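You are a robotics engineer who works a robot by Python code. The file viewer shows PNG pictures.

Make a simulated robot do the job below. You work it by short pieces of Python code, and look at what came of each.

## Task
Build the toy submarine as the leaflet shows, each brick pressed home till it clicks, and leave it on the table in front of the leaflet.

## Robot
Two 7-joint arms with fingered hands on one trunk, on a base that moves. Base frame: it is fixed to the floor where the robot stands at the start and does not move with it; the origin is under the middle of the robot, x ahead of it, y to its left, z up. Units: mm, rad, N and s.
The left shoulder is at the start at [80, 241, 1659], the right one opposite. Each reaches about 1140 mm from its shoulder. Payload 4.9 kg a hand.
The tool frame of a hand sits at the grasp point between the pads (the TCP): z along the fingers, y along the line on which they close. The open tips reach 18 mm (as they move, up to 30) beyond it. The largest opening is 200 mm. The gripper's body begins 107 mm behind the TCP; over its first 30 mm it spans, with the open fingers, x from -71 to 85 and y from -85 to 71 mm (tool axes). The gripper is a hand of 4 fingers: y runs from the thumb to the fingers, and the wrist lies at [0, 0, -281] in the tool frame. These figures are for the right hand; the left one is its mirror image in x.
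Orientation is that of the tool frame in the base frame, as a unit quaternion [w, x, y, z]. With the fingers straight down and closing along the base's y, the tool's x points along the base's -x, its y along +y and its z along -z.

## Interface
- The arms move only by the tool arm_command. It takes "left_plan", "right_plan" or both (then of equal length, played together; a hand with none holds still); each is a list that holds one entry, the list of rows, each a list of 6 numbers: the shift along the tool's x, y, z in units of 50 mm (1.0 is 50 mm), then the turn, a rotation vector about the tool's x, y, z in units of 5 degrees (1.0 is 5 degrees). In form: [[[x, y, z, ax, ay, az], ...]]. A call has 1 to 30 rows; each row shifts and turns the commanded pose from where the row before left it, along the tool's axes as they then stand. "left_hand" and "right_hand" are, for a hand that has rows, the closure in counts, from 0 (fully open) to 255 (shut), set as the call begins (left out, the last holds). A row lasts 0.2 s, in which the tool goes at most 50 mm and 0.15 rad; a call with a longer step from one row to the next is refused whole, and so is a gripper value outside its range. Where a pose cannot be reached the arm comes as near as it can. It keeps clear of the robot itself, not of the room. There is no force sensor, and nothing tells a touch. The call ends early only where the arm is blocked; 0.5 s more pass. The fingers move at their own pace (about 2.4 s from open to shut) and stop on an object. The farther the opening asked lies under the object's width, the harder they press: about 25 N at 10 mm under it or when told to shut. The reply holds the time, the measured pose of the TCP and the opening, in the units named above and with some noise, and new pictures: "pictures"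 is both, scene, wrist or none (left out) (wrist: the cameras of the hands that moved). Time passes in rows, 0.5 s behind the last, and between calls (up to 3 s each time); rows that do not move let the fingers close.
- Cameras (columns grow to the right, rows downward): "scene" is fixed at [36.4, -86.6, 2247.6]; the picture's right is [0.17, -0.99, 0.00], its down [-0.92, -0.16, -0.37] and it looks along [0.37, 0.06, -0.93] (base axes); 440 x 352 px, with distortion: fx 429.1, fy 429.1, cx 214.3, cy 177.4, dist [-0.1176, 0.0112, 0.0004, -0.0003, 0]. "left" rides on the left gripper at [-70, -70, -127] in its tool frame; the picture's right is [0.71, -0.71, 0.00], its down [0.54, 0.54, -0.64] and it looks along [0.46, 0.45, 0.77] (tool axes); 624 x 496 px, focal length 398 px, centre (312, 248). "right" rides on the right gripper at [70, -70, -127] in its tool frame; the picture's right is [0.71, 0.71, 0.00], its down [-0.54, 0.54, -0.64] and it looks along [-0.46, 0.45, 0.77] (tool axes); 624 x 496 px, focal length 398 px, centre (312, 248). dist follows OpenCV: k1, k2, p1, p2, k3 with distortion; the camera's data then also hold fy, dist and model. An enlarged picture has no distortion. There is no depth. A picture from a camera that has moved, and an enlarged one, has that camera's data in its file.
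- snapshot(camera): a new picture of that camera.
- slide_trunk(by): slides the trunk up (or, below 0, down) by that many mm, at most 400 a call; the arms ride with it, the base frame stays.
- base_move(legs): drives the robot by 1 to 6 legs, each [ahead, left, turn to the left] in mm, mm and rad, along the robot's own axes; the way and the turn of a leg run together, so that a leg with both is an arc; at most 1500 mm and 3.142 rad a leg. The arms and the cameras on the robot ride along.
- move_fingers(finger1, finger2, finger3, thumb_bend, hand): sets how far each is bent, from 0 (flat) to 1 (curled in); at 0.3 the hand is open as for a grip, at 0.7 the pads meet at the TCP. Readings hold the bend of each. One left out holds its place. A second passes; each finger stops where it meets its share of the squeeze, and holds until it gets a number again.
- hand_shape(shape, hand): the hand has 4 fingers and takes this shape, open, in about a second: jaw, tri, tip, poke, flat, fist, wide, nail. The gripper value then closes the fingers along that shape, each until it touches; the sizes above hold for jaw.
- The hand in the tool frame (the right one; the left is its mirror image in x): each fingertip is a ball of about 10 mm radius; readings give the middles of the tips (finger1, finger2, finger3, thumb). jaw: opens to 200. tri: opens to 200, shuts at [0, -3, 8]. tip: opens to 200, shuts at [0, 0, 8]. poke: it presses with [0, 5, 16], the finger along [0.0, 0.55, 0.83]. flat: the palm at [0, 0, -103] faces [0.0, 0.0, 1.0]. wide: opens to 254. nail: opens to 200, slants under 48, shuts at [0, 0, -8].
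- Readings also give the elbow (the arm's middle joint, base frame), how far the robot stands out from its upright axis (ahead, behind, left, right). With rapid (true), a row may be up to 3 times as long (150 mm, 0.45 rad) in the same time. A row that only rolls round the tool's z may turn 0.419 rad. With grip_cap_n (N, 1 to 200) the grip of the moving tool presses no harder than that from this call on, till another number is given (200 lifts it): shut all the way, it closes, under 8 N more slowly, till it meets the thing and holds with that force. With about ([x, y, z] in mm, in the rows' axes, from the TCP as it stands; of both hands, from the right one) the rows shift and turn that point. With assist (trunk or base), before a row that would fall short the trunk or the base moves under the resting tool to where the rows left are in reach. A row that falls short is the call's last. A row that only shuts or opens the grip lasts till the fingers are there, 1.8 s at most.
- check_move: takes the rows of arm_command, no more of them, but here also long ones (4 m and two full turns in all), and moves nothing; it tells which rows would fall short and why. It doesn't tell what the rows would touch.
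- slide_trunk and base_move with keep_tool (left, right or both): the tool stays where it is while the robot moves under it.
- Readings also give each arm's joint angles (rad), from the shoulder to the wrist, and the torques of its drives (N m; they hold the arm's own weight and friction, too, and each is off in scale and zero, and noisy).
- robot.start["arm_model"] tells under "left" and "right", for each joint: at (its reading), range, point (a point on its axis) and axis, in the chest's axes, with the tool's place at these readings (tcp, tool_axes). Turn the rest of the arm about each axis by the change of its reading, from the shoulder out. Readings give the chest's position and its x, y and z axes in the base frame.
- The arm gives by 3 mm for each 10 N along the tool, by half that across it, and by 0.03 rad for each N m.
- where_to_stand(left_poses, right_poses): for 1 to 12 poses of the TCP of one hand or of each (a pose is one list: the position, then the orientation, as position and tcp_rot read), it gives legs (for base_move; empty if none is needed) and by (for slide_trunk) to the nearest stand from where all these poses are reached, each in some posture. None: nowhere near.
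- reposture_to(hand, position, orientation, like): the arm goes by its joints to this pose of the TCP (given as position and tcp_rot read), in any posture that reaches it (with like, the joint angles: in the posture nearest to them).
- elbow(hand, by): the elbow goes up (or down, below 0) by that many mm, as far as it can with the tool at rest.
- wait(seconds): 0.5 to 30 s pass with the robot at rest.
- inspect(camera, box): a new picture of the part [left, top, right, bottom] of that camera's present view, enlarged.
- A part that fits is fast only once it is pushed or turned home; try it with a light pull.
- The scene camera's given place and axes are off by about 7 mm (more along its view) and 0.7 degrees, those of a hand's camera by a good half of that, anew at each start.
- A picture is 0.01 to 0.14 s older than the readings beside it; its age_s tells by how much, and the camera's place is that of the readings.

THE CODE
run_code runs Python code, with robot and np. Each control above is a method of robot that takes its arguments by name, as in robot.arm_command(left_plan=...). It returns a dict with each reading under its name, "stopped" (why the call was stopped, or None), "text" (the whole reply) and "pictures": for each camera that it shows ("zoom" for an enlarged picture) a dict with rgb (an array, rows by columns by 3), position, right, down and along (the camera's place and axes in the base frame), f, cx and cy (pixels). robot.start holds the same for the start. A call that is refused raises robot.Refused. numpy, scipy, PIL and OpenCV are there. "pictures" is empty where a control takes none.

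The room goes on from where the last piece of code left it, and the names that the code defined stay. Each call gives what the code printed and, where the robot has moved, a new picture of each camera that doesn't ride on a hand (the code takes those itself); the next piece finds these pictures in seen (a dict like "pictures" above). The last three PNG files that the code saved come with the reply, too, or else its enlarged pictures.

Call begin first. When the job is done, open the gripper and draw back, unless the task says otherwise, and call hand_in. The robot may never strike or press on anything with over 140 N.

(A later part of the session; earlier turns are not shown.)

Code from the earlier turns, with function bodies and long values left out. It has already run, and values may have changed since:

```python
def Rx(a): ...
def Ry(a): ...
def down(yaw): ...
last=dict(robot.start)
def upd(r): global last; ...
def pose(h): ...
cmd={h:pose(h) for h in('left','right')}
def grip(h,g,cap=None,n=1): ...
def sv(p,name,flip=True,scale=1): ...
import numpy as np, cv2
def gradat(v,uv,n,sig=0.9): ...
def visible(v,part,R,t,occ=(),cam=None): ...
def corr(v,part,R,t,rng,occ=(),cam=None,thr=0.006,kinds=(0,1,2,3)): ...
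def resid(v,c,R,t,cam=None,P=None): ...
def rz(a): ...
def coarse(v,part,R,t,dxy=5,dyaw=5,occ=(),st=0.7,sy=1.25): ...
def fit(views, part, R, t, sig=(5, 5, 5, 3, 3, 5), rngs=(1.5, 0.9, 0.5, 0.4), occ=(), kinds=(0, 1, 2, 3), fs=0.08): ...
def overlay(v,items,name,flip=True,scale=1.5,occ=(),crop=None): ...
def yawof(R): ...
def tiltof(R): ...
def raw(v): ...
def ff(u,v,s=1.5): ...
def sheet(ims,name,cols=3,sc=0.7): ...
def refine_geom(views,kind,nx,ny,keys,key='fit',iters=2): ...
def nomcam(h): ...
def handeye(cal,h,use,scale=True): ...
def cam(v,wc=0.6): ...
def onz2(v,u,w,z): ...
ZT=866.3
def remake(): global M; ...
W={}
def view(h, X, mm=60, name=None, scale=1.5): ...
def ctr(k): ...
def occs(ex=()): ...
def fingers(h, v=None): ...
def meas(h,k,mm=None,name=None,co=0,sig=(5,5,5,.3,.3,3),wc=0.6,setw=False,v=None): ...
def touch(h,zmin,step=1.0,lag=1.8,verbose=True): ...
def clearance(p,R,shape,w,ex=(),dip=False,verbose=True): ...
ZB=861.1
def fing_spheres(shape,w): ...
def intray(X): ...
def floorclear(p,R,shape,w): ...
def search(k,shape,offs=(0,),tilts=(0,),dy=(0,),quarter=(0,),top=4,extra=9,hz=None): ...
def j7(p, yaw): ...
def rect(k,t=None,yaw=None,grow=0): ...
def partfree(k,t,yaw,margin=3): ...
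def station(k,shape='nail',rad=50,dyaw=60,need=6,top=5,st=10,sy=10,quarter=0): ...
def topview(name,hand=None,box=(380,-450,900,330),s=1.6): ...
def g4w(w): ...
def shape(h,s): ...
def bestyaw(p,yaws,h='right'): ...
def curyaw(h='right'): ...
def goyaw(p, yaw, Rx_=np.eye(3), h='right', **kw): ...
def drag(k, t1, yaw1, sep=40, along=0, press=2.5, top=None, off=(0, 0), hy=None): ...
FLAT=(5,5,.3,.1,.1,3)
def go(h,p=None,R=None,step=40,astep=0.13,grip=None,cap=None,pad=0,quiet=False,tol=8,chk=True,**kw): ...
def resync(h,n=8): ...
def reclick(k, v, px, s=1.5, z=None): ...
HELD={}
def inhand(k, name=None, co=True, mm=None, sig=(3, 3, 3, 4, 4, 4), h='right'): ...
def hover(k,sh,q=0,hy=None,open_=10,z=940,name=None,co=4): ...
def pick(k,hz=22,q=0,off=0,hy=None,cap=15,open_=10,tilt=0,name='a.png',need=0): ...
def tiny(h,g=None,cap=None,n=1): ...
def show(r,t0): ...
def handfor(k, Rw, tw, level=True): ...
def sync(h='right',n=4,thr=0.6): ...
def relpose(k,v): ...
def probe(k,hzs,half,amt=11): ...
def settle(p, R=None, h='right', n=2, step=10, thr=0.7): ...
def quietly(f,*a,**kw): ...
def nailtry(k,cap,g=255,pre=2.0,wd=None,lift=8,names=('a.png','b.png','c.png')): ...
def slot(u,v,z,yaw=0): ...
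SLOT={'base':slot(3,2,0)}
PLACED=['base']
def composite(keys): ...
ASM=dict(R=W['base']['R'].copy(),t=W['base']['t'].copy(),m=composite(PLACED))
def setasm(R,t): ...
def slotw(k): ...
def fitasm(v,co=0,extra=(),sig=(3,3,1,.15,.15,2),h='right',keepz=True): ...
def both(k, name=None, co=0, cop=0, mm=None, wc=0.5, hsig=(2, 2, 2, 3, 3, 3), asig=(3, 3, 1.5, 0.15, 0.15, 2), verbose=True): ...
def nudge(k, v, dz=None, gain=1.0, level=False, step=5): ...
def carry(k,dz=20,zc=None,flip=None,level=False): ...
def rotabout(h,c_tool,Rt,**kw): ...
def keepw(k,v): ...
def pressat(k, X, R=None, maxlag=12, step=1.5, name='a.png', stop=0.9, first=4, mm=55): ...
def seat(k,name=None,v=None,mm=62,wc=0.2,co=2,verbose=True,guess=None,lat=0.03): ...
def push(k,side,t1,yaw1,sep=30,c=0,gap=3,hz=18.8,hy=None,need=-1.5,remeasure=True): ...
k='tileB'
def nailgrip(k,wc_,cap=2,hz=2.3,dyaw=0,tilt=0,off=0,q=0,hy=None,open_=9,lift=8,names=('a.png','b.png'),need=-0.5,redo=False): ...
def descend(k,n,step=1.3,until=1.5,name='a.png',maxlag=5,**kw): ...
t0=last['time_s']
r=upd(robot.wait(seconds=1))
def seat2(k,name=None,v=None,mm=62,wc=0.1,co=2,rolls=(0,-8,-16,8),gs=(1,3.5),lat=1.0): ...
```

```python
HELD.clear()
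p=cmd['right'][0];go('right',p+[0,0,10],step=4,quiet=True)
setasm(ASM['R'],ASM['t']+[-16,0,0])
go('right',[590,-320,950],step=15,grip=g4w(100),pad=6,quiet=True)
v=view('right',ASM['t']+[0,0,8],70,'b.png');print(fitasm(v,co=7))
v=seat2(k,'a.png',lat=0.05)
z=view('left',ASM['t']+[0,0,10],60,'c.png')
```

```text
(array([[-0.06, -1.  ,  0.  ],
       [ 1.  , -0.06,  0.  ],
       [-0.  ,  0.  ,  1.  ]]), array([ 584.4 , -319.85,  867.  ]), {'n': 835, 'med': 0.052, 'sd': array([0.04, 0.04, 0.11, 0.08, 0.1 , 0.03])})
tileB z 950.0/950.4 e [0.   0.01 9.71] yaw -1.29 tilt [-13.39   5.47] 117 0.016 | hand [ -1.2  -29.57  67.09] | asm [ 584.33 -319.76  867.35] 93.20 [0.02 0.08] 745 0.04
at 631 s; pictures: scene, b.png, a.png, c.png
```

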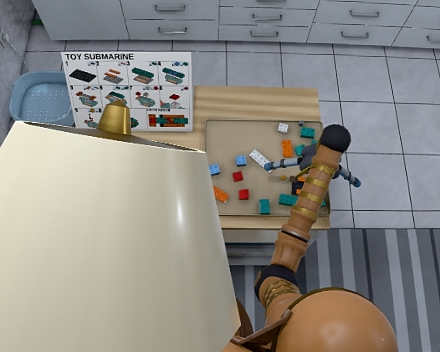

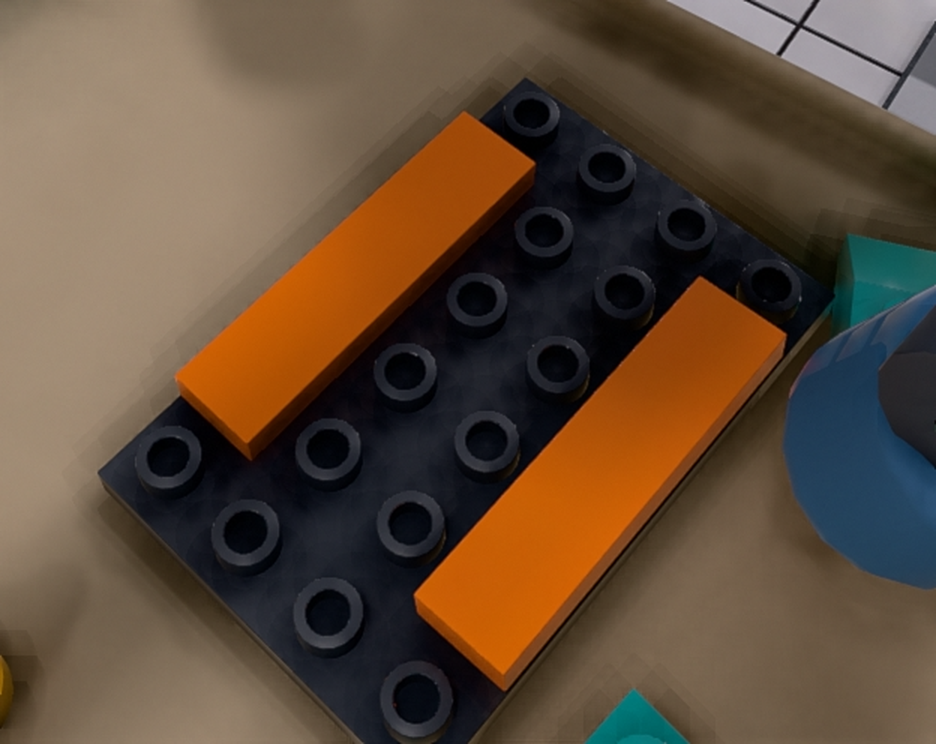

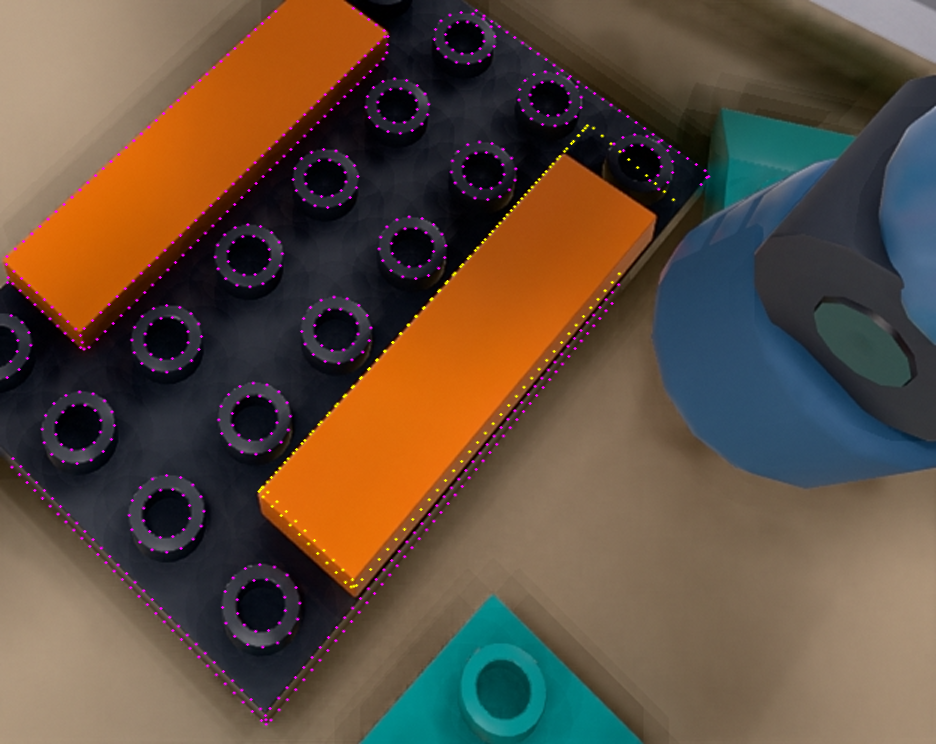

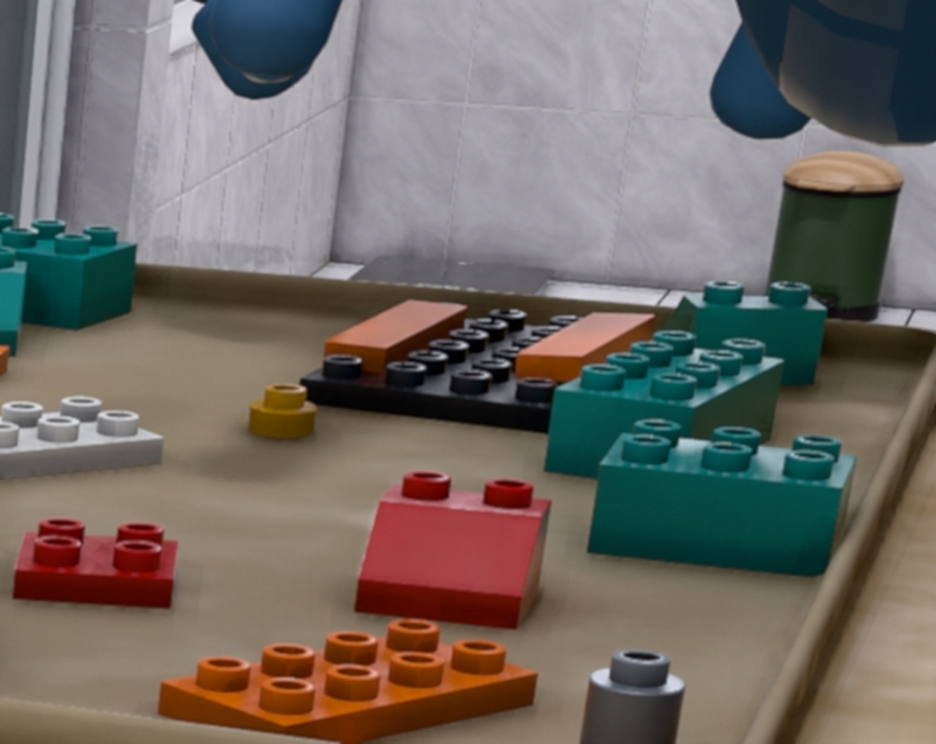

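```python
def score(v,m,R,t,oc):
    P,uv,n,K,_=visible(v,m,R,t,oc)
    if len(P)<5:return 0
    return float(np.minimum(gradat(v,uv,n,1.5),0.02).mean()/0.02)
def seat(k,name=None,v=None,mm=62,wc=0.1,co=2,verbose=True,gs=(0,1.8,3.5),lat=0.03,rolls=(0,),h='right'):
    m=M[W[k]['ty']];v=cam(v or view(h,slotw(k)[1]+[0,0,m['h']/2],mm),wc)
    others=[q for q in PLACED if q!=k];keep=ASM['m'];ASM['m']=composite(others) if k in PLACED else keep
    Rs,ts=slotw(k)
    try:Ra,ta,i2=fitasm(v,co,[('p',m,Rs,ts+[0,0,1])],(3,3,2,.15,.15,2))
    finally:am=ASM['m'];ASM['m']=keep
    Rs,ts=Ra@SLOT[k][0],ta+Ra@SLOT[k][1];oc=fingers(v['h'],v)+fingers('left' if v['h']=='right' else 'right')+[('p',am,Ra,ta)];rnd=m['kind'] in('round','rplate');best=None
    for g in gs:
      for ro in rolls:
        Rw,tw,i1=fit([v],m,Ra@Rx(ro)@SLOT[k][0],ts+[0,0,g],sig=(lat,lat,3,3,3,.01 if rnd else .5),occ=oc,rngs=(1.5,1,.6,.4),fs=0.12)
        sc=score(v,m,Rw,tw,oc)
        if best is None or sc>best[0]:best=(sc,Rw,tw,i1)
    sc,Rw,tw,i1=best;e=Ra.T@(tw-ts);Rr=Ra.T@Rw@SLOT[k][0].T
    if verbose:print(k,'z %.1f/%.1f'%(cmd['right'][0][2],pose('right')[0][2]),'e',e,'yaw %.2f'%yawof(Rr),'tilt',tiltof(Rr),i1['n'],i1['med'],'sc %.2f'%sc,'| asm',ta,'%.2f'%yawof(Ra),tiltof(Ra),i2['n'],i2['med'])
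    if name:overlay(v,[(m,Rw,tw),(am,Ra,ta)],name,occ=oc+[('p',m,Rw,tw)])
    v['e']=e;v['tl']=tiltof(Rr);v['fit']=(Rw,tw);return v
v=seat(k,v=v,rolls=(0,-6))
W['slB']['t'][2]=ZT;v=meas('right','slB',co=6,sig=FLAT,setw=True)
def pressat(k,X,R=None,maxlag=9,step=1.5,name='a.png',first=5,mm=55,look=True):
    R=cmd['right'][1] if R is None else R;p=np.array(X)-R[:,2]*18
    settle(p+[0,0,first+4],R);go('right',p+[0,0,first],quiet=True);z=p[2]+first;log=[]
    for i in range(25):
        z-=step;go('right',[p[0],p[1],z],quiet=True,pad=1,tol=30);lag=pose('right')[0][2]-z;log.append('%.1f/%.1f'%(z-p[2],pose('right')[0][2]-p[2]))
        if lag>maxlag:break
    print('press',' '.join(log),'torques',last['right_joint torques'][1],last['right_joint torques'][3])
    if look:sv(view('right',X,mm),name,True,1.5)
    go('right',p+[0,0,6],step=4,quiet=True,tol=30)
shape('right','tip');ts=slotw(k)[1];ay=yawof(ASM['R'])
goyaw([ts[0],ts[1],940],bestyaw(ts,[ay-90,ay+90]),grip=g4w(12),cap=1,pad=7)
v=seat(k);ts=slotw(k)[1]
clearance(ts+[0,0,6.4+15],cmd['right'][1],'tip',12,ex=[k]+PLACED,dip=False)
pressat(k,ts+[0,0,6.4],name='b.png')
go('right',cmd['right'][0]*[1,1,0]+[0,0,942],step=10,grip=g4w(80),pad=3,quiet=True)
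v=seat(k,'a.png')
z=view('left',ASM['t']+[0,0,10],60,'c.png')
```

```text
tileB z 950.0/950.4 e [0.01 0.   2.91] yaw -0.04 tilt [ 3.57 -0.07] 156 0.093 sc 1.00 | asm [ 584.33 -319.76  867.34] 93.20 [0.02 0.08] 745 0.04
slB [ 539.32 -374.    866.3 ] yaw -59.23 tilt [0. 0.] 46 0.021 [0.1  0.22 0.3 ]
right at [ 560.9 -319.6  940.3] err [0.5 1.5 0.3] rot err [ 0.34  0.12 -0.11] w 12.0
tileB z 940.0/940.3 e [ 0.   -0.    2.79] yaw 0.13 tilt [4.14 0.14] 151 0.038 sc 1.00 | asm [ 584.46 -319.64  866.64] 93.17 [0.05 0.02] 573 0.055
  clear: [('slB', 6.2, (0, 27)), ('t24c', 10.7, (0, -27)), ('t24b', 11.1, (143, 0)), ('slA', 11.7, (143, 0))]
press 3.5/2.3 2.0/2.9 0.5/1.2 -1.0/-0.4 -2.5/-1.4 -4.0/-1.6 -5.5/-1.5 -7.0/-1.6 -8.5/-0.8 -10.0/-1.7 -11.5/-1.5 torques 8.38 1.6
tileB z 942.0/940.1 e [ 0.   -0.01  0.2 ] yaw 0.12 tilt [0.59 0.46] 165 0.046 sc 1.00 | asm [ 583.73 -319.09  866.76] 93.24 [0.02 0.01] 583 0.049
at 648 s; pictures: scene, b.png, a.png, c.png
```

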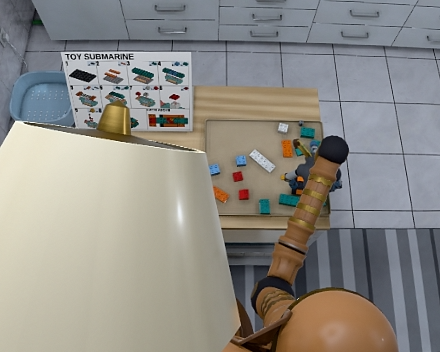

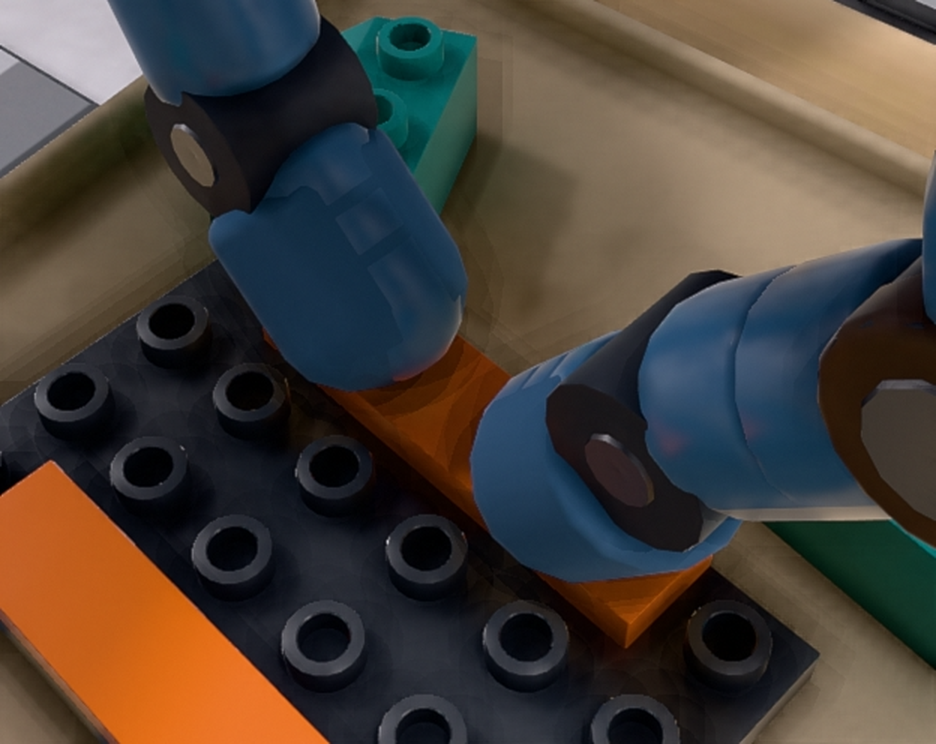

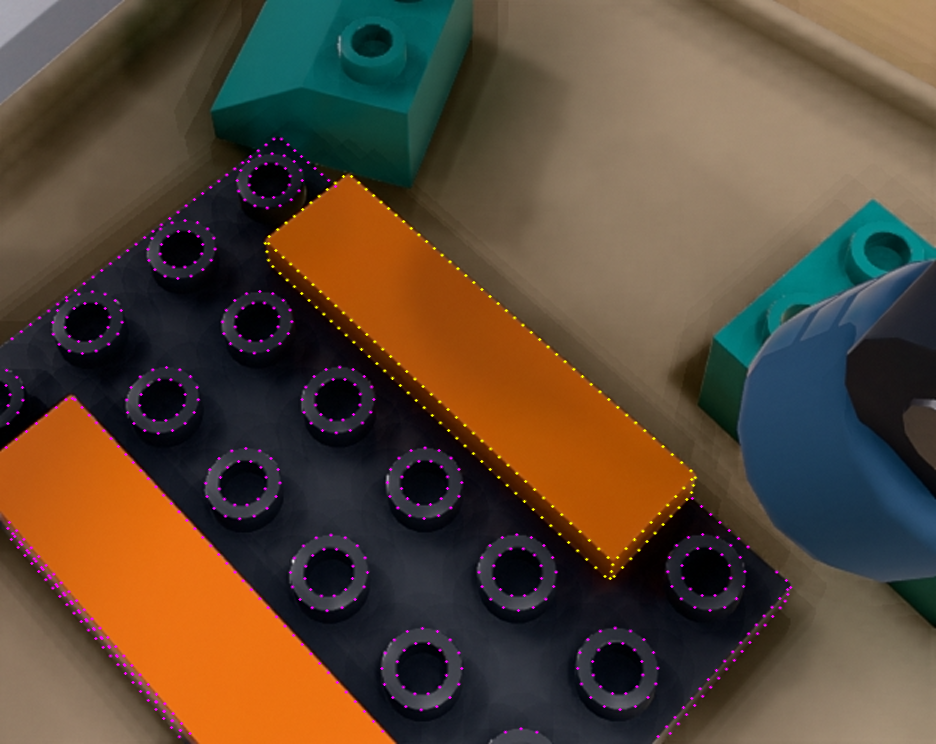

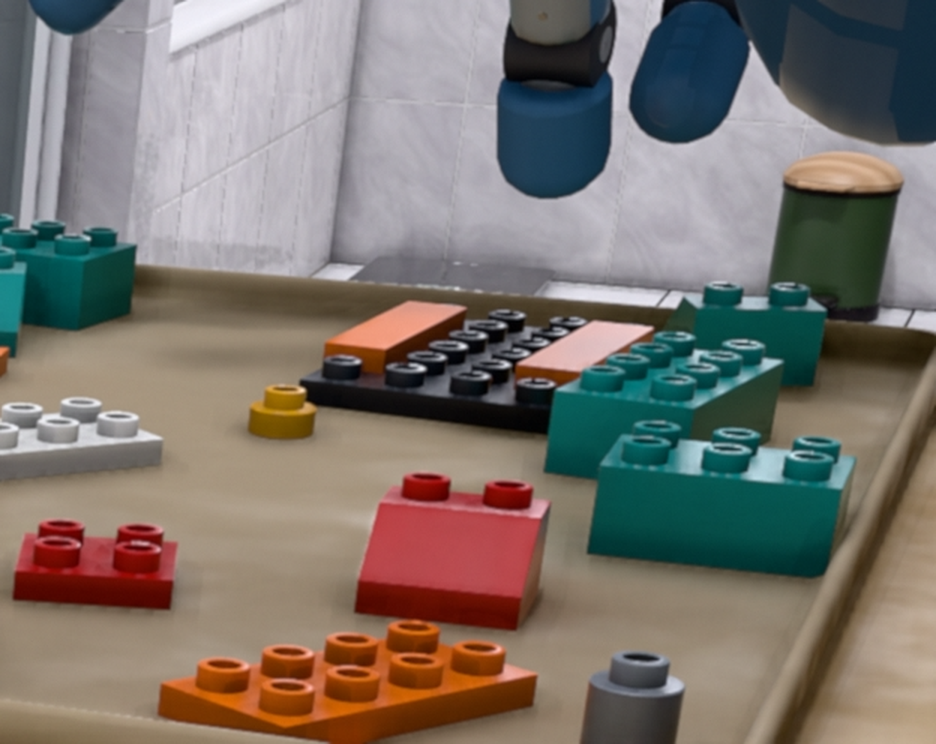

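```python
PLACED.append('tileB');ASM['m']=composite(PLACED);setasm(ASM['R'],ASM['t'])
def drag(k,t1,yaw1,sep=32,along=0,press=2.5,top=None,off=(0,0),hy=None):
    w=W[k];m=M[w['ty']];y0=yawof(w['R']);t0=w['t'].copy();top=top if top is not None else m['h']
    hy=hy if hy is not None else bestyaw(t0,[y0+along+90,y0+along-90]);zc=t0[2]+top+18;o=np.r_[off,0];ex=PLACED if k=='base' else [k]
    p0=t0+rz(y0)@o;p1=np.r_[t1[:2],t0[2]]+rz(yaw1)@o
    cl=[clearance(np.r_[(p0+(p1-p0)*s)[:2],zc],down(hy+(yaw1-y0)*s),'tip',sep-20,ex=ex) for s in(0,.5,1)];assert min(cl)>0
    if cmd['right'][0][2]<935:go('right',cmd['right'][0]*[1,1,0]+[0,0,940],quiet=True)
    shape('right','tip');goyaw([p0[0],p0[1],max(940,cmd['right'][0][2])],hy,grip=g4w(sep-20),cap=1,pad=6,quiet=True)
    settle([p0[0],p0[1],zc+8],step=20);go('right',[p0[0],p0[1],zc+3],quiet=True)
    zm=touch('right',zc-7,step=1.5,lag=press-0.5);go('right',[p0[0],p0[1],zm-press],quiet=True)
    go('right',[p1[0],p1[1],zm-press],down(hy+yaw1-y0),step=4,astep=0.04,pad=1)
    go('right',[p1[0],p1[1],950],step=15,pad=1,quiet=True);grip('right',g4w(100),n=5)
    w['t']=np.array([t1[0],t1[1],t0[2]]);w['R']=rz(yaw1)
    if k=='base':setasm(w['R'],w['t'])
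drag('base',[610,-316],92)
v=view('right',ASM['t']+[0,0,8],70,'b.png');print(fitasm(v,co=6)[1:],yawof(ASM['R']))
v=meas('right','slB',co=5,sig=FLAT,setw=True);W['slB']['t'][2]=ZT
search('t24c','tip',hz=17.5)
```

```text
clear: [('t24b', 8.6, (143, 0)), ('slA', 11.1, (143, 0)), ('slB', 25.8, (0, 27)), ('t24c', 32.8, (0, -27))]
  clear: [('t24b', 8.7, (143, 0)), ('slA', 14.5, (143, 0)), ('t23a', 24.7, (143, 0)), ('rim3', 27.8, (-143, 0))]
  clear: [('t24b', 8.8, (143, 0)), ('t23a', 14.3, (143, 0)), ('slA', 20.0, (143, 0)), ('rim3', 21.5, (-143, 0))]
touch 892.1/892.0 890.6/891.7 889.1/890.2 887.6/889.9
right at [ 609.1 -316.5  892.1] err [-0.9 -0.5  4.7] rot err [-0.11 -0.    0.18] w 12.8
(array([ 603.79, -315.6 ,  865.67]), {'n': 661, 'med': 0.146, 'sd': array([0.06, 0.07, 0.18, 0.11, 0.13, 0.06])}) 91.53592327086956
slB [ 539.31 -372.73  866.19] yaw -59.20 tilt [-0.   -0.02] 223 0.041 [0.18 0.16 0.24]
t24c c -0.0 q 0 off 0 tilt 0 dyaw 0  clear: [('rim3', -0.0, (0, -42)), ('slR', 0.3, (143, 0)), ('base', 0.5, (0, 42)), ('tileB', 8.4, (0, 42))]
at 660 s; pictures: scene, b.png
```

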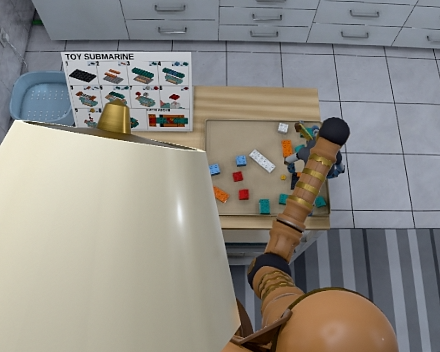

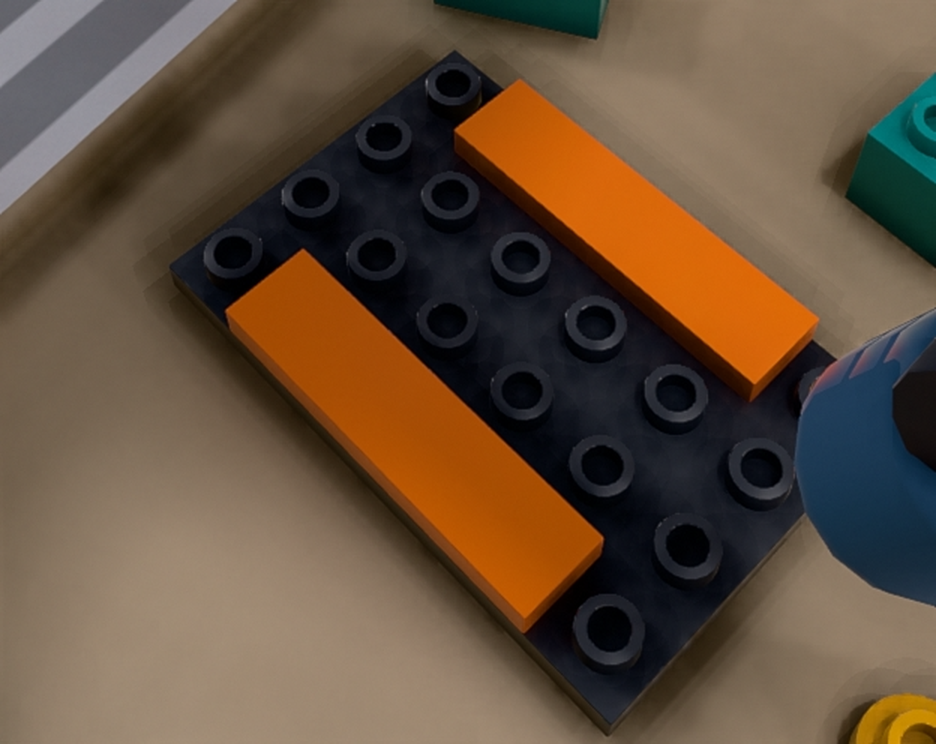

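```python
setasm(ASM['R'],ASM['t']+[-2,0,0]);print(fitasm(v,co=4)[1:],yawof(ASM['R']))
def tipgrip(k,cap=3,hz=19.5,q=0,off=0,hy=None,open_=8,tilt=0,dyaw=0,lift=8,names=('a.png','b.png'),need=-0.5,redo=False,g=255,dip=False):
    w=W[k];m=M[w['ty']];rnd=m['kind']=='round';wd=(m['ny'] if q%180==0 else m['nx'])*16+open_
    if not redo:
        hy,wd=hover(k,'tip',q,hy,open_)
    else:
        grip('right',g4w(wd),cap=3,n=5);quietly(meas,'right',k,co=4,sig=(5,5,.1,.1,.1,3),setw=True);cy=curyaw();y=yawof(w['R'])+q;hy=cy if rnd else cy+((y-cy+90)%180-90)
    R=down(hy+dyaw)@Ry(tilt);o=rz(yawof(w['R'])+q)@[off,0,0];p=w['t']+o+[0,0,hz]
    assert clearance(p,R,'tip',wd,ex=[k],dip=dip)>need,'no room'
    settle(p+[0,0,25],R)
    v=quietly(meas,'right',k,co=2,sig=(5,5,.8,.15,.15,3),wc=.3);qq=relpose(k,v);p=cmd['right'][0]+R@qq+o+[0,0,hz]
    go('right',p,step=8,pad=1,quiet=True)
    v=quietly(meas,'right',k,co=1.5,sig=(5,5,2,.15,.15,3),wc=0);qq=relpose(k,v);print('before',qq);d=R@qq+o+[0,0,hz]
    if abs(d).max()>0.9:
        p=p+d;go('right',p,step=3,pad=1,quiet=True);v=quietly(meas,'right',k,co=1.5,sig=(5,5,2,.15,.15,3),wc=0);print('before',relpose(k,v))
    t0=last['time_s'];show(last,t0)
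    r=tiny('right',g,cap,n=3);show(r,t0)
    for i in range(2):r=upd(robot.wait(seconds=0.7));show(r,t0)
    v=quietly(meas,'right',k,co=2.5,sig=(5,5,3,3,3,8),name=names[0],wc=0);print('closed',relpose(k,v),tiltof(v['fit'][0]))
    HELD[k]=(v['R0'].T@v['fit'][0],relpose(k,v))
    go('right',p+[0,0,lift],step=3,pad=1,quiet=True);show(last,t0)
    v=inhand(k,names[1]);r=upd(robot.wait(seconds=1.5));show(r,t0);v=inhand(k,names[1],co=False)
k='t24a';W[k]['t'][2]=ZB
go('right',[560,-50,960],quiet=True) if False else None
tipgrip(k,cap=3,hz=20,hy=-45)
```

```text
(array([ 600.52, -316.21,  866.14]), {'n': 13, 'med': 0.044, 'sd': array([1.25, 0.95, 0.97, 0.15, 0.15, 1.51])}) 89.57311391766574
t24a [515.48 148.38 861.26] yaw -44.62 tilt [0.02 0.04] 352 0.035 [0.09 0.04 0.15]
  clear: [('rim0', 12.0, (-143, 0)), ('blueA', 29.6, (-143, 0)), ('oplA', 97.6, (-132, 0)), ('blueB', 103.4, (-143, 0))]
before [-0.74  0.28 19.33]
  t 0.0 w 40.4 f2 (28.6 8.2) th (-30.1 7.9) f1 (145 -13) z 881.6
  t 1.6 w 25.6 f2 (25.2 8.3) th (-23.4 9.4) f1 (135 -5) z 882.0
  t 2.3 w 25.6 f2 (25.2 8.3) th (-23.4 9.4) f1 (131 -3) z 882.0
  t 3.0 w 25.6 f2 (25.2 8.3) th (-23.4 9.4) f1 (132 -2) z 882.0
closed [-0.85  1.01 19.72] [ 0.05 -0.  ]
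  t 4.3 w 25.7 f2 (24.2 9.2) th (-23.4 9.4) f1 (132 -2) z 888.5
in hand t24a [-0.78  1.06 19.87] rel yaw 0.06 tilt(world) [ 0.36 -0.18] z 869.3 {'n': 399, 'med': 0.042, 'sd': array([0.12, 0.05, 0.12, 0.13, 0.13, 0.08])}
  t 5.8 w 25.7 f2 (24.2 9.2) th (-23.4 9.4) f1 (132 -2) z 888.6
in hand t24a [-0.78  1.06 19.87] rel yaw 0.07 tilt(world) [ 0.37 -0.18] z 869.4 {'n': 400, 'med': 0.041, 'sd': array([0.12, 0.05, 0.12, 0.13, 0.13, 0.08])}
at 675 s; pictures: scene, a.png, b.png
```

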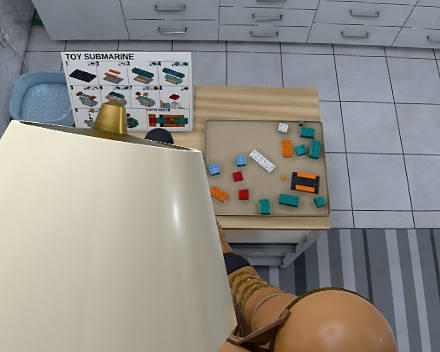

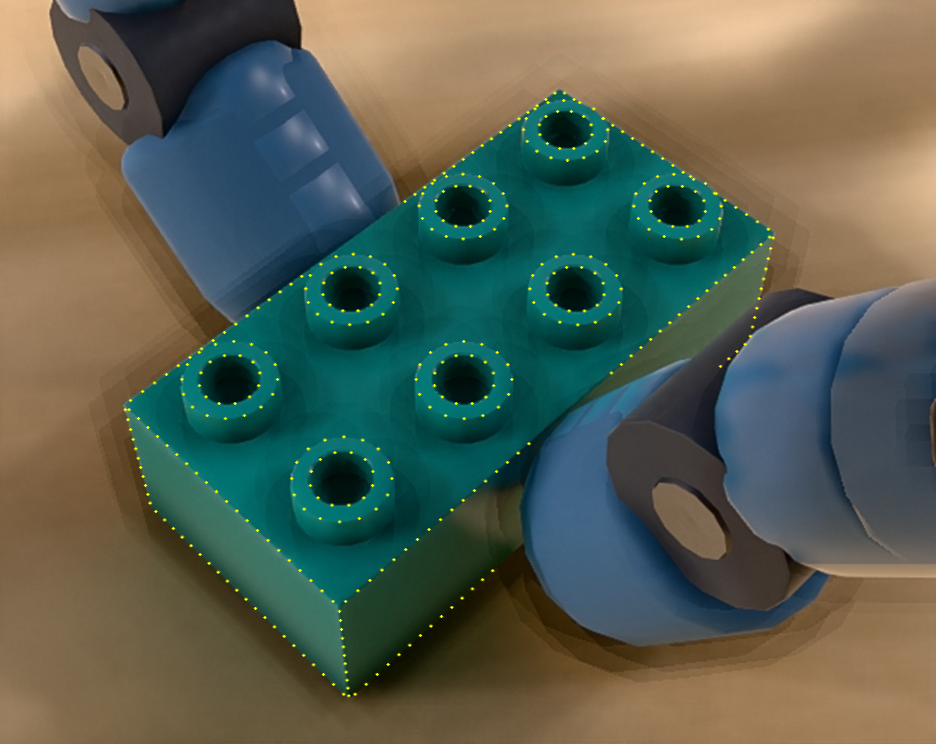

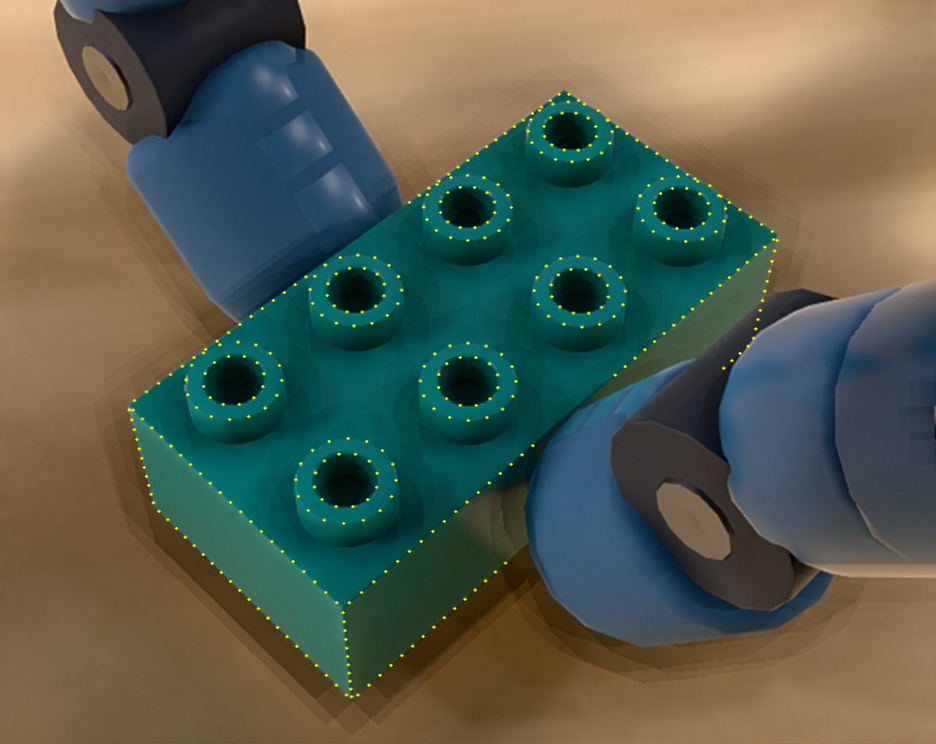

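```python
p=cmd['right'][0];go('right',p-[0,0,8.3],step=3,pad=1,quiet=True);HELD.clear()
tipgrip(k,cap=3,hz=22.5,redo=True)
```

```text
clear: [('rim0', 14.5, (-143, 0)), ('blueA', 31.1, (-143, 0)), ('oplA', 99.3, (-132, 0)), ('blueB', 103.8, (-143, 0))]
before [-0.68 -0.07 21.96]
  t 0.0 w 38.1 f2 (30.2 9.0) th (-30.2 9.1) f1 (146 -13) z 882.8
  t 1.1 w 28.2 f2 (23.8 7.8) th (-23.8 8.0) f1 (136 -6) z 882.6
  t 1.8 w 28.4 f2 (23.8 7.8) th (-23.8 8.0) f1 (135 -4) z 882.7
  t 2.5 w 28.4 f2 (23.8 7.8) th (-23.8 8.0) f1 (135 -4) z 882.7
closed [-0.18 -0.06 21.34] [ 0.1  -0.09]
  t 3.4 w 28.4 f2 (23.8 7.8) th (-23.8 8.0) f1 (135 -4) z 891.9
in hand t24a [-0.14 -0.11 21.3 ] rel yaw -0.05 tilt(world) [ 0.19 -0.05] z 871.0 {'n': 392, 'med': 0.041, 'sd': array([0.12, 0.05, 0.12, 0.14, 0.14, 0.08])}
  t 4.9 w 28.4 f2 (23.8 7.8) th (-23.8 8.0) f1 (135 -4) z 891.7
in hand t24a [-0.14 -0.1  21.31] rel yaw -0.04 tilt(world) [0.22 0.  ] z 870.9 {'n': 393, 'med': 0.043, 'sd': array([0.12, 0.05, 0.12, 0.14, 0.14, 0.08])}
at 686 s; pictures: scene, a.png, b.png
```

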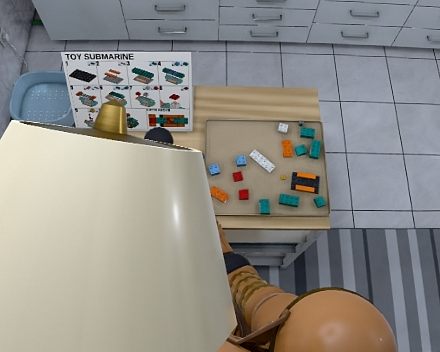

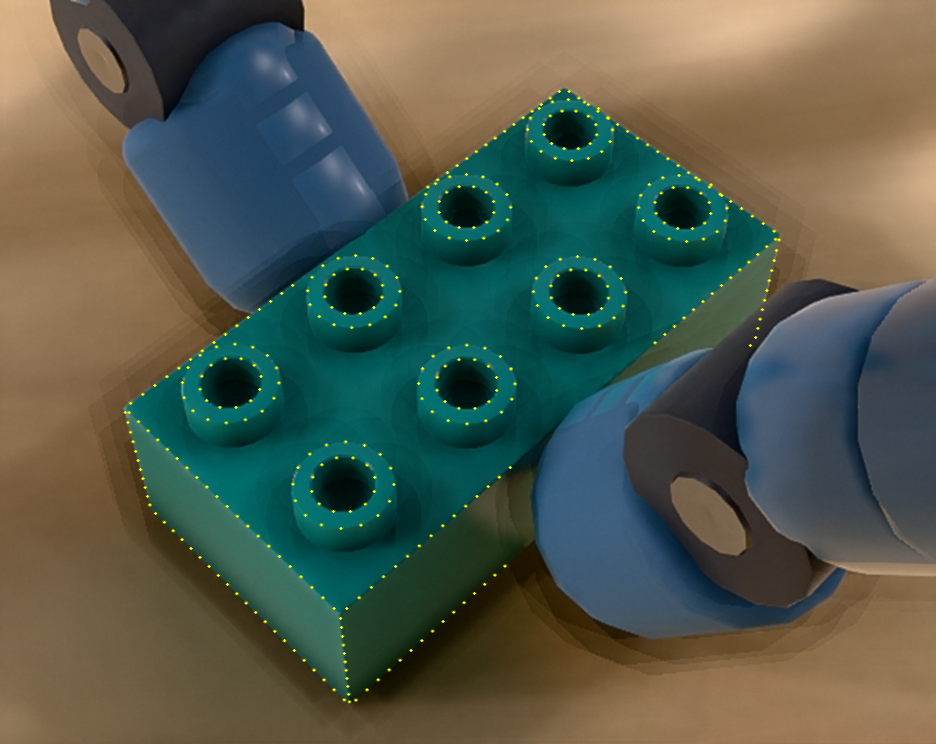

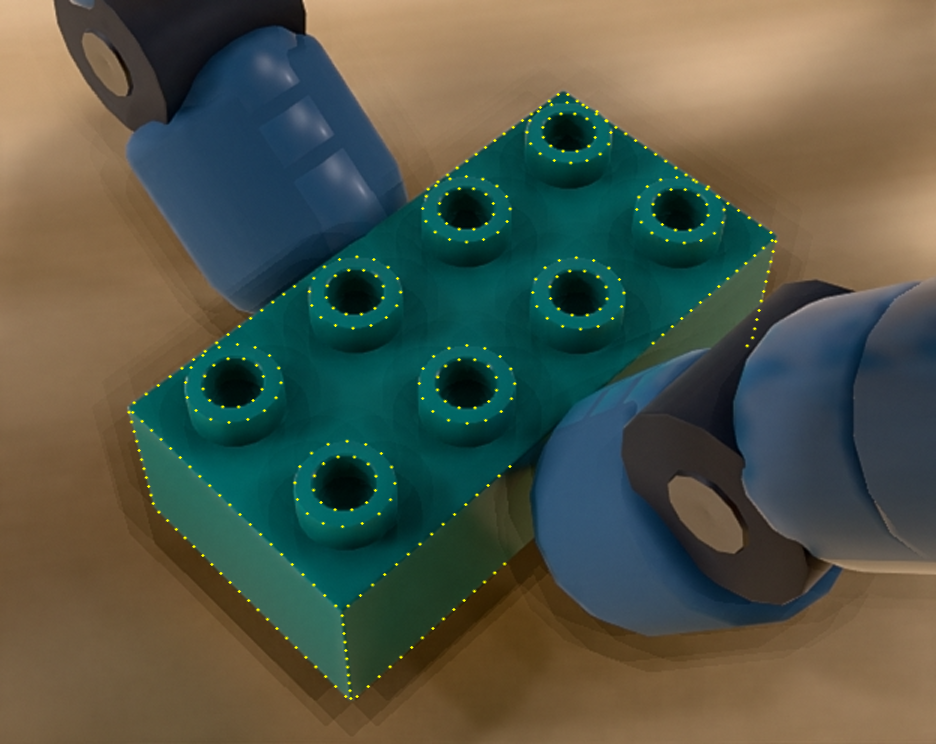

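```python
import inspect as _ins
for k,v in W.items(): print(k,v['ty'],np.round(v['t'],1),round(yawof(v['R']),1))
print({k:(m['kind'],m['nx'],m['ny'],m.get('h')) for k,m in M.items()})
print(list(M['t24'].keys()) if 't24' in M else [list(m.keys()) for m in M.values()][0])
print(SLOT);print(PLACED);print(HELD);print(ASM['R'],ASM['t'])
print(cmd);print({k:v for k,v in last.items() if k not in('text','pictures')})
```

```text
blueA b22 [580.5  -0.5 866.3] -63.8
blueB b22 [632.3 -84.1 866.3] -71.6
oplA p24 [499.4 -32.  866.3] -111.6
redpl p22 [575.1 -83.7 866.3] -66.4
wpl p26 [ 648.7 -157.5  866.3] -121.9
tileA tile [ 624.5 -316.4  872.6] 89.6
tileB tile [ 576.5 -316.   872.6] 89.6
w22 b22 [ 785.3 -211.2  866.3] -94.8
grayA round [ 819.7 -274.4  866.3] -0.0
grayB round [444.4 -16.8 866.3] 0.0
yel rplate [ 602.1 -237.4  866.3] -0.0
t23a b23 [ 786.2 -300.7  866.3] -86.6
oplB p24 [ 713.1 -237.3  866.3] -166.1
t24b b24 [ 726.7 -334.5  866.3] 178.6
t23b b23 [ 483.3 -188.6  866.3] -169.7
t24c b24 [ 521.6 -266.6  866.3] -90.3
slA slope [ 713.8 -285.1  866.3] 114.0
slR slope [ 512.9 -114.1  866.3] 101.7
slB slope [ 539.3 -372.7  866.3] -59.2
base p46 [ 600.5 -316.2  866.2] 89.6
t24a b24 [516.5 148.9 861.1] -44.7
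{'b24': ('brick', 4, 2, 19.2), 'b23': ('brick', 3, 2, 19.2), 'b22': ('brick', 2, 2, 19.2), 'p24': ('plate', 4, 2, 6.3999999999999995), 'p26': ('plate', 6, 2, 6.3999999999999995), 'p22': ('plate', 2, 2, 6.3999999999999995), 'p46': ('plate', 6, 4, 6.3999999999999995), 'tile': ('tile', 4, 1, 6.3999999999999995), 'slope': ('slope', 2, 2, 19.2), 'round': ('round', 1, 1, 19.2), 'rplate': ('rplate', 1, 1, 6.3999999999999995)}
['kind', 'nx', 'ny', 'h', 'P', 'T', 'K', 'solids', 'studs', 'a', 'b']
{'base': (array([[ 1., -0.,  0.],
       [ 0.,  1.,  0.],
       [ 0.,  0.,  1.]]), array([0., 0., 0.])), 'tileA': (array([[ 1., -0.,  0.],
       [ 0.,  1.,  0.],
       [ 0.,  0.,  1.]]), array([  0. , -24. ,   6.4])), 'tileB': (array([[ 1., -0.,  0.],
       [ 0.,  1.,  0.],
       [ 0.,  0.,  1.]]), array([ 0. , 24. ,  6.4]))}
['base', 'tileA', 'tileB']
{'t24a': (array([[-1., -0., -0.],
       [-0.,  1., -0.],
       [ 0., -0., -1.]]), array([-0.14, -0.1 , 21.31]))}
[[ 0.01 -1.    0.  ]
 [ 1.    0.01  0.  ]
 [ 0.    0.    1.  ]] [ 600.52 -316.21  866.16]
{'left': (array([350.8, 476.8, 986.6]), array([[ 0.95, -0.16,  0.26],
       [-0.07, -0.94, -0.34],
       [ 0.3 ,  0.3 , -0.9 ]])), 'right': (array([516.69, 148.99, 892.27]), array([[-0.71,  0.7 ,  0.  ],
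       [ 0.7 ,  0.71,  0.  ],
       [ 0.  ,  0.  , -1.  ]]))}
{'stopped': None, 'time_s': 685.5, 'left_position': [350.5, 478.1, 987.2], 'left_tcp_rot': [0.164, 0.974, -0.06, 0.145], 'left_width': 253.4, 'left_shape': 'wide', 'left_bend': [0.11, 0.11, 0.11, 0.0], 'left_fingertips': [[-138.4, 0.1, -9.5], [-0.1, 138.3, -9.0], [138.5, -0.4, -9.4], [0.0, -137.1, -12.1]], 'left_joint angles': [-0.564, -0.496, 1.147, 2.016, 0.878, -1.674, -2.059], 'left_joint torques': [0.36, -6.85, 4.64, 9.23, 0.88, 0.37, -0.01], 'left_elbow': [-68.3, 373.6, 1189.0], 'right_position': [515.7, 147.7, 891.7], 'right_tcp_rot': [0.0, 0.381, 0.925, -0.001], 'right_width': 28.4, 'right_shape': 'tip', 'right_bend': [0.11, 0.64, 0.11, 0.64], 'right_fingertips': [[135.1, -0.5, -4.0], [0.0, 23.8, 7.8], [-134.9, -0.3, -4.4], [-0.4, -23.8, 8.0]], 'right_joint angles': [-0.766, 0.332, 0.087, 1.295, -0.017, -1.639, -0.106], 'right_joint torques': [0.47, 25.5, -0.58, 12.16, 0.0, -0.22, 0.06], 'right_elbow': [215.6, -118.8, 1179.8], 'trunk travel left (down, up)': [-607.0, 233.0], 'robot x, y, heading': [0.9, 1.6, -0.001], 'stands out': [628.0, 305.0, 632.0, 348.0], 'chest position': [-29.1, 3.3, 1592.1], 'chest axes': [[0.9998, 0.0, 0.0176], [0.0, 1.0, -0.0023], [-0.0176, 0.0023, 0.9998]], 'arm_model': {'left': {'at': [-0.40945, 0.2885, 0.03526, 1.65702, -0.00244, -1.95913, 1.94587], 'range': [[-1.8675, 1.8675], [-1.15192, 2.16421], [-2.56563, 2.56563], [0.03491, 2.56563], [-2.86234, 2.86234], [-2.00713, 2.00713], [-3.00197, 3.00197]], 'point': [[109.2, 244.0, 105.5], [107.4, 243.8, -4.8], [140.2, 228.4, -134.0], [254.1, 178.0, -424.2], [382.8, 127.4, -416.4], [627.8, 32.7, -317.6], [625.6, 32.4, -387.5]], 'axis': [[0.0165, 0.0018, 0.9999], [-0.3981, -0.9173, 0.0082], [-0.2451, 0.115, 0.9626], [-0.3666, -0.9302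, 0.0177], [-0.873, 0.3374, -0.3521], [-0.3659, -0.9305, 0.0155], [0.0321, 0.004, 0.9995]], 'slides': [False, False, False, False, False, False, False], 'tcp': [618.8, 31.6, -598.1], 'tool_axes': [[-0.9995, -0.0001, 0.0321], [-0.0002, 1.0, -0.004], [-0.0321, -0.004, -0.9995]]}, 'right': {'at': [-1.57464, -0.70948, 1.4207, 2.15775, 0.76288, -1.93016, -1.05802], 'range': [[-1.8675, 1.8675], [-1.15192, 2.16421], [-2.56563, 2.56563], [0.03491, 2.56563], [-2.86234, 2.86234], [-2.00713, 2.00713], [-3.00197, 3.00197]], 'point': [[109.2, -237.8, 106.3], [107.4, -238.0, -4.0], [106.0, -325.6, -105.6], [143.7, -525.1, -347.5], [275.3, -484.3, -333.3], [507.4, -355.4, -242.2], [505.1, -355.5, -312.1]], 'axis': [[-0.0165, -0.0018, -0.9999], [0.9999, 0.0039, -0.0165], [-0.01, -0.6528, -0.7575], [0.1632, -0.7484, 0.6428], [0.827, 0.4591, 0.3246], [0.4897, -0.8717, -0.0147], [-0.0323, -0.0012, -0.9995]], 'slides': [False, False, False, False, False, False, False], 'tcp': [498.3, -355.8, -522.7], 'tool_axes': [[-0.9995, 0.0007, 0.0323], [0.0007, 1.0, -0.0012], [-0.0323, -0.0012, -0.9995]]}}, "left joints allow a turn about the tool's z of": [1.222, -5.585], "right joints allow a turn about the tool's z of": [3.84, -2.967], 'right hand out of reach, approached as far as the arm can': 'row 1 (row 1: the arm is stretched; short by 4.0 mm and 0.0 rad)', 'taken': ''}
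at 686 s; pictures: none, as the robot has not moved
```

```python
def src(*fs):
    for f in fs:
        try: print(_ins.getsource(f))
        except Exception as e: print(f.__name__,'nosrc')
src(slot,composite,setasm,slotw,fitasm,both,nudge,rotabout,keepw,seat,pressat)
```

```text
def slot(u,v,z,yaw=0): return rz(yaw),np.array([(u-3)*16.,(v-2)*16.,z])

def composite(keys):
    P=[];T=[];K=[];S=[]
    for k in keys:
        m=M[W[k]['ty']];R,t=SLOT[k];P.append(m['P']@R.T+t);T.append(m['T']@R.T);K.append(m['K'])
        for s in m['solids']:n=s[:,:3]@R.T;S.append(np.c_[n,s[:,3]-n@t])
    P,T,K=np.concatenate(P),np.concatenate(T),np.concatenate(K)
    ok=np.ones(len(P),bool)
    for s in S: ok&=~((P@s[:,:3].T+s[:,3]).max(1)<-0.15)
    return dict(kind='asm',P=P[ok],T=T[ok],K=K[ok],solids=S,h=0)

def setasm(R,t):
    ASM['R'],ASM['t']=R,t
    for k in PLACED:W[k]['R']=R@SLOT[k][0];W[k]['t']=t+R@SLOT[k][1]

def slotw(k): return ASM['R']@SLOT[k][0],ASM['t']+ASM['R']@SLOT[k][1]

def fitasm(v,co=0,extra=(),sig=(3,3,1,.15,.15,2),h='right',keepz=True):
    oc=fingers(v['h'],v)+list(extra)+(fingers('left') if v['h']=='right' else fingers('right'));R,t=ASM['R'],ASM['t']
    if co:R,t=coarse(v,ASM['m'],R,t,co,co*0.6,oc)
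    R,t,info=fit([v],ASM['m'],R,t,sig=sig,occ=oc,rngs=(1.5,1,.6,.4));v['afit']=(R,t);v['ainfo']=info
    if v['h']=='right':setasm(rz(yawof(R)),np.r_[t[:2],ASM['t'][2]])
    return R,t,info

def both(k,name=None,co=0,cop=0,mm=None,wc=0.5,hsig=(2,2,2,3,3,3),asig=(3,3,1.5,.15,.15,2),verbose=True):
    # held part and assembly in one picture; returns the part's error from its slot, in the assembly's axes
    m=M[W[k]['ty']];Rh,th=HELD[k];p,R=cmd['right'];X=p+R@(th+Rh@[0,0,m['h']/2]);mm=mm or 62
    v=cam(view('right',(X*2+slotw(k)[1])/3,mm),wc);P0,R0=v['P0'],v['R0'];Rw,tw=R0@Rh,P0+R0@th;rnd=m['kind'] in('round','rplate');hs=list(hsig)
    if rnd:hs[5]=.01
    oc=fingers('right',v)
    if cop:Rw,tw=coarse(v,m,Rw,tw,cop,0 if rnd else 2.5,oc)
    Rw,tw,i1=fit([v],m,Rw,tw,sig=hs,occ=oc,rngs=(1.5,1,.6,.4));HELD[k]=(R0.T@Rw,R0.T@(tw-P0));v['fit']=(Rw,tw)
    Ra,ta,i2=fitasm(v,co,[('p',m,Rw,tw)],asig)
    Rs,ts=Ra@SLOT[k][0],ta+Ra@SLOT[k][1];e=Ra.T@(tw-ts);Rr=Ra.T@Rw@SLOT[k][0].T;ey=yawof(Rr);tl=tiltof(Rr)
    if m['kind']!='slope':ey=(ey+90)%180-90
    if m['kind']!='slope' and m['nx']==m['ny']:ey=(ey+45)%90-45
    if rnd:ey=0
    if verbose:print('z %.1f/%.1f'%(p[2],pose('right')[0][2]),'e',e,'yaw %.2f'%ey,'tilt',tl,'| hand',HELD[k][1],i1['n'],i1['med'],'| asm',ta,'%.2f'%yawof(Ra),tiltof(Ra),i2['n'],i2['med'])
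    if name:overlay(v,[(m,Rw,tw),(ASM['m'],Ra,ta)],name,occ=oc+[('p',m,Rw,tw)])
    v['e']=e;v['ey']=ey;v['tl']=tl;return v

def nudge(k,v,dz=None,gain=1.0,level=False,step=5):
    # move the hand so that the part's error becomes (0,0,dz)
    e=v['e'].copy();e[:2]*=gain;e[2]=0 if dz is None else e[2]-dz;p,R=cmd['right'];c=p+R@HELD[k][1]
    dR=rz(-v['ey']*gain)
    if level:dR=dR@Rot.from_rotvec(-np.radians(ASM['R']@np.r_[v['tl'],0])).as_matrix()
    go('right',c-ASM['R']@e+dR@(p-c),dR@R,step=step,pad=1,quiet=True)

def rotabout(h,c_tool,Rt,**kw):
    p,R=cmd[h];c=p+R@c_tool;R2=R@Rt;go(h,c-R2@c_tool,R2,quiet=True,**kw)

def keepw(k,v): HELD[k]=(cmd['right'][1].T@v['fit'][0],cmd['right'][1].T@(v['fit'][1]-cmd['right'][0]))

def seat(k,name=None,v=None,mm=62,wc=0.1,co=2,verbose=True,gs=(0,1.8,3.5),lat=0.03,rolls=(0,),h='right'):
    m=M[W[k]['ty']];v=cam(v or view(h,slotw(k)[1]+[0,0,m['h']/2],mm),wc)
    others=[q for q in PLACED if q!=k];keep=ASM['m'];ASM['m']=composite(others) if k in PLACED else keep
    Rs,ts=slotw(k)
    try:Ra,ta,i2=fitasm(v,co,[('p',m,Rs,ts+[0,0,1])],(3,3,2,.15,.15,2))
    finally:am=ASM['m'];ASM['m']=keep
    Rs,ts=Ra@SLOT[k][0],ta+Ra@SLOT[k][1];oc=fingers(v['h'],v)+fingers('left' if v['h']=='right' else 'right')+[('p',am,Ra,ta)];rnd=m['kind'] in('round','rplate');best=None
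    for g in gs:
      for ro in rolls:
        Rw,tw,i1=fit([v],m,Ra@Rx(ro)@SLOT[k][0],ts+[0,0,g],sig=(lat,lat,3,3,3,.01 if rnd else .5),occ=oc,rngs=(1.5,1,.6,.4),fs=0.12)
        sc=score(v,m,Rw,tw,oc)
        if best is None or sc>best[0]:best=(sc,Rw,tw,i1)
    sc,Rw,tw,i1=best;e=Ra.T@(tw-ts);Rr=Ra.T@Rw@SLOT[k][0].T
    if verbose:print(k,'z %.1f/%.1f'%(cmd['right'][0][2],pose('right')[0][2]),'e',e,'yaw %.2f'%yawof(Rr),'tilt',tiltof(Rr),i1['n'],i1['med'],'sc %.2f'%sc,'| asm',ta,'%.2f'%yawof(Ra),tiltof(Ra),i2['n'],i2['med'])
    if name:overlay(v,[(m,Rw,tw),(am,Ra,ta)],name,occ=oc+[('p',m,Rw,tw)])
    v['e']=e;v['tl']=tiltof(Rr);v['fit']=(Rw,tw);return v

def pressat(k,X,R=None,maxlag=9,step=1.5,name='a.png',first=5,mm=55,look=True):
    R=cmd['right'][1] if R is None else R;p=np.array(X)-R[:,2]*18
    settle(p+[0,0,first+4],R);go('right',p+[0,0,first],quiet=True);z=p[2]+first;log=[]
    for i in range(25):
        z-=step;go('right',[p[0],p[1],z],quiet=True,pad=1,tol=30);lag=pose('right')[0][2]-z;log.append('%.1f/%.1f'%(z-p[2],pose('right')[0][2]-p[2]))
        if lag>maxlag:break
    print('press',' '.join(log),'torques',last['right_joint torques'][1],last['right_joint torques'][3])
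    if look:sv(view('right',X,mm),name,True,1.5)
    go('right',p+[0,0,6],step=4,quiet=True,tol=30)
at 686 s; pictures: none, as the robot has not moved
```

```python
SLOT['t24a']=slot(1,2,6.4)
setasm(rz(91.5),np.array([602,-316,866.3]))
carry('t24a',dz=25)
print(last['right_width'],last['right_fingertips'])
v=both('t24a','a.png',co=5,cop=2,mm=75)
v=both('t24a','b.png',co=2,mm=75)
```

```text
clear: [('slB', 4.3, (0, -42)), ('yel', 12.5, (128, 0)), ('rim2', 24.4, (0, 33)), ('wpl', 26.8, (128, 0))]
28.4 [[135.1, -0.5, -4.0], [0.0, 23.8, 7.8], [-134.9, -0.3, -4.4], [-0.4, -23.8, 8.0]]
z 919.0/920.2 e [-0.63 -3.12 25.6 ] yaw 0.66 tilt [-0.37 -0.33] | hand [-0.23 -0.08 21.26] 385 0.054 | asm [ 599.12 -315.49  866.15] 91.13 [-0.03  0.07] 487 0.048
z 919.0/920.2 e [-0.63 -3.14 25.62] yaw 0.69 tilt [-0.4  -0.37] | hand [-0.22 -0.06 21.25] 385 0.056 | asm [ 599.14 -315.49  866.13] 91.12 [-0.04  0.07] 485 0.05
at 692 s; pictures: scene, a.png, b.png
```

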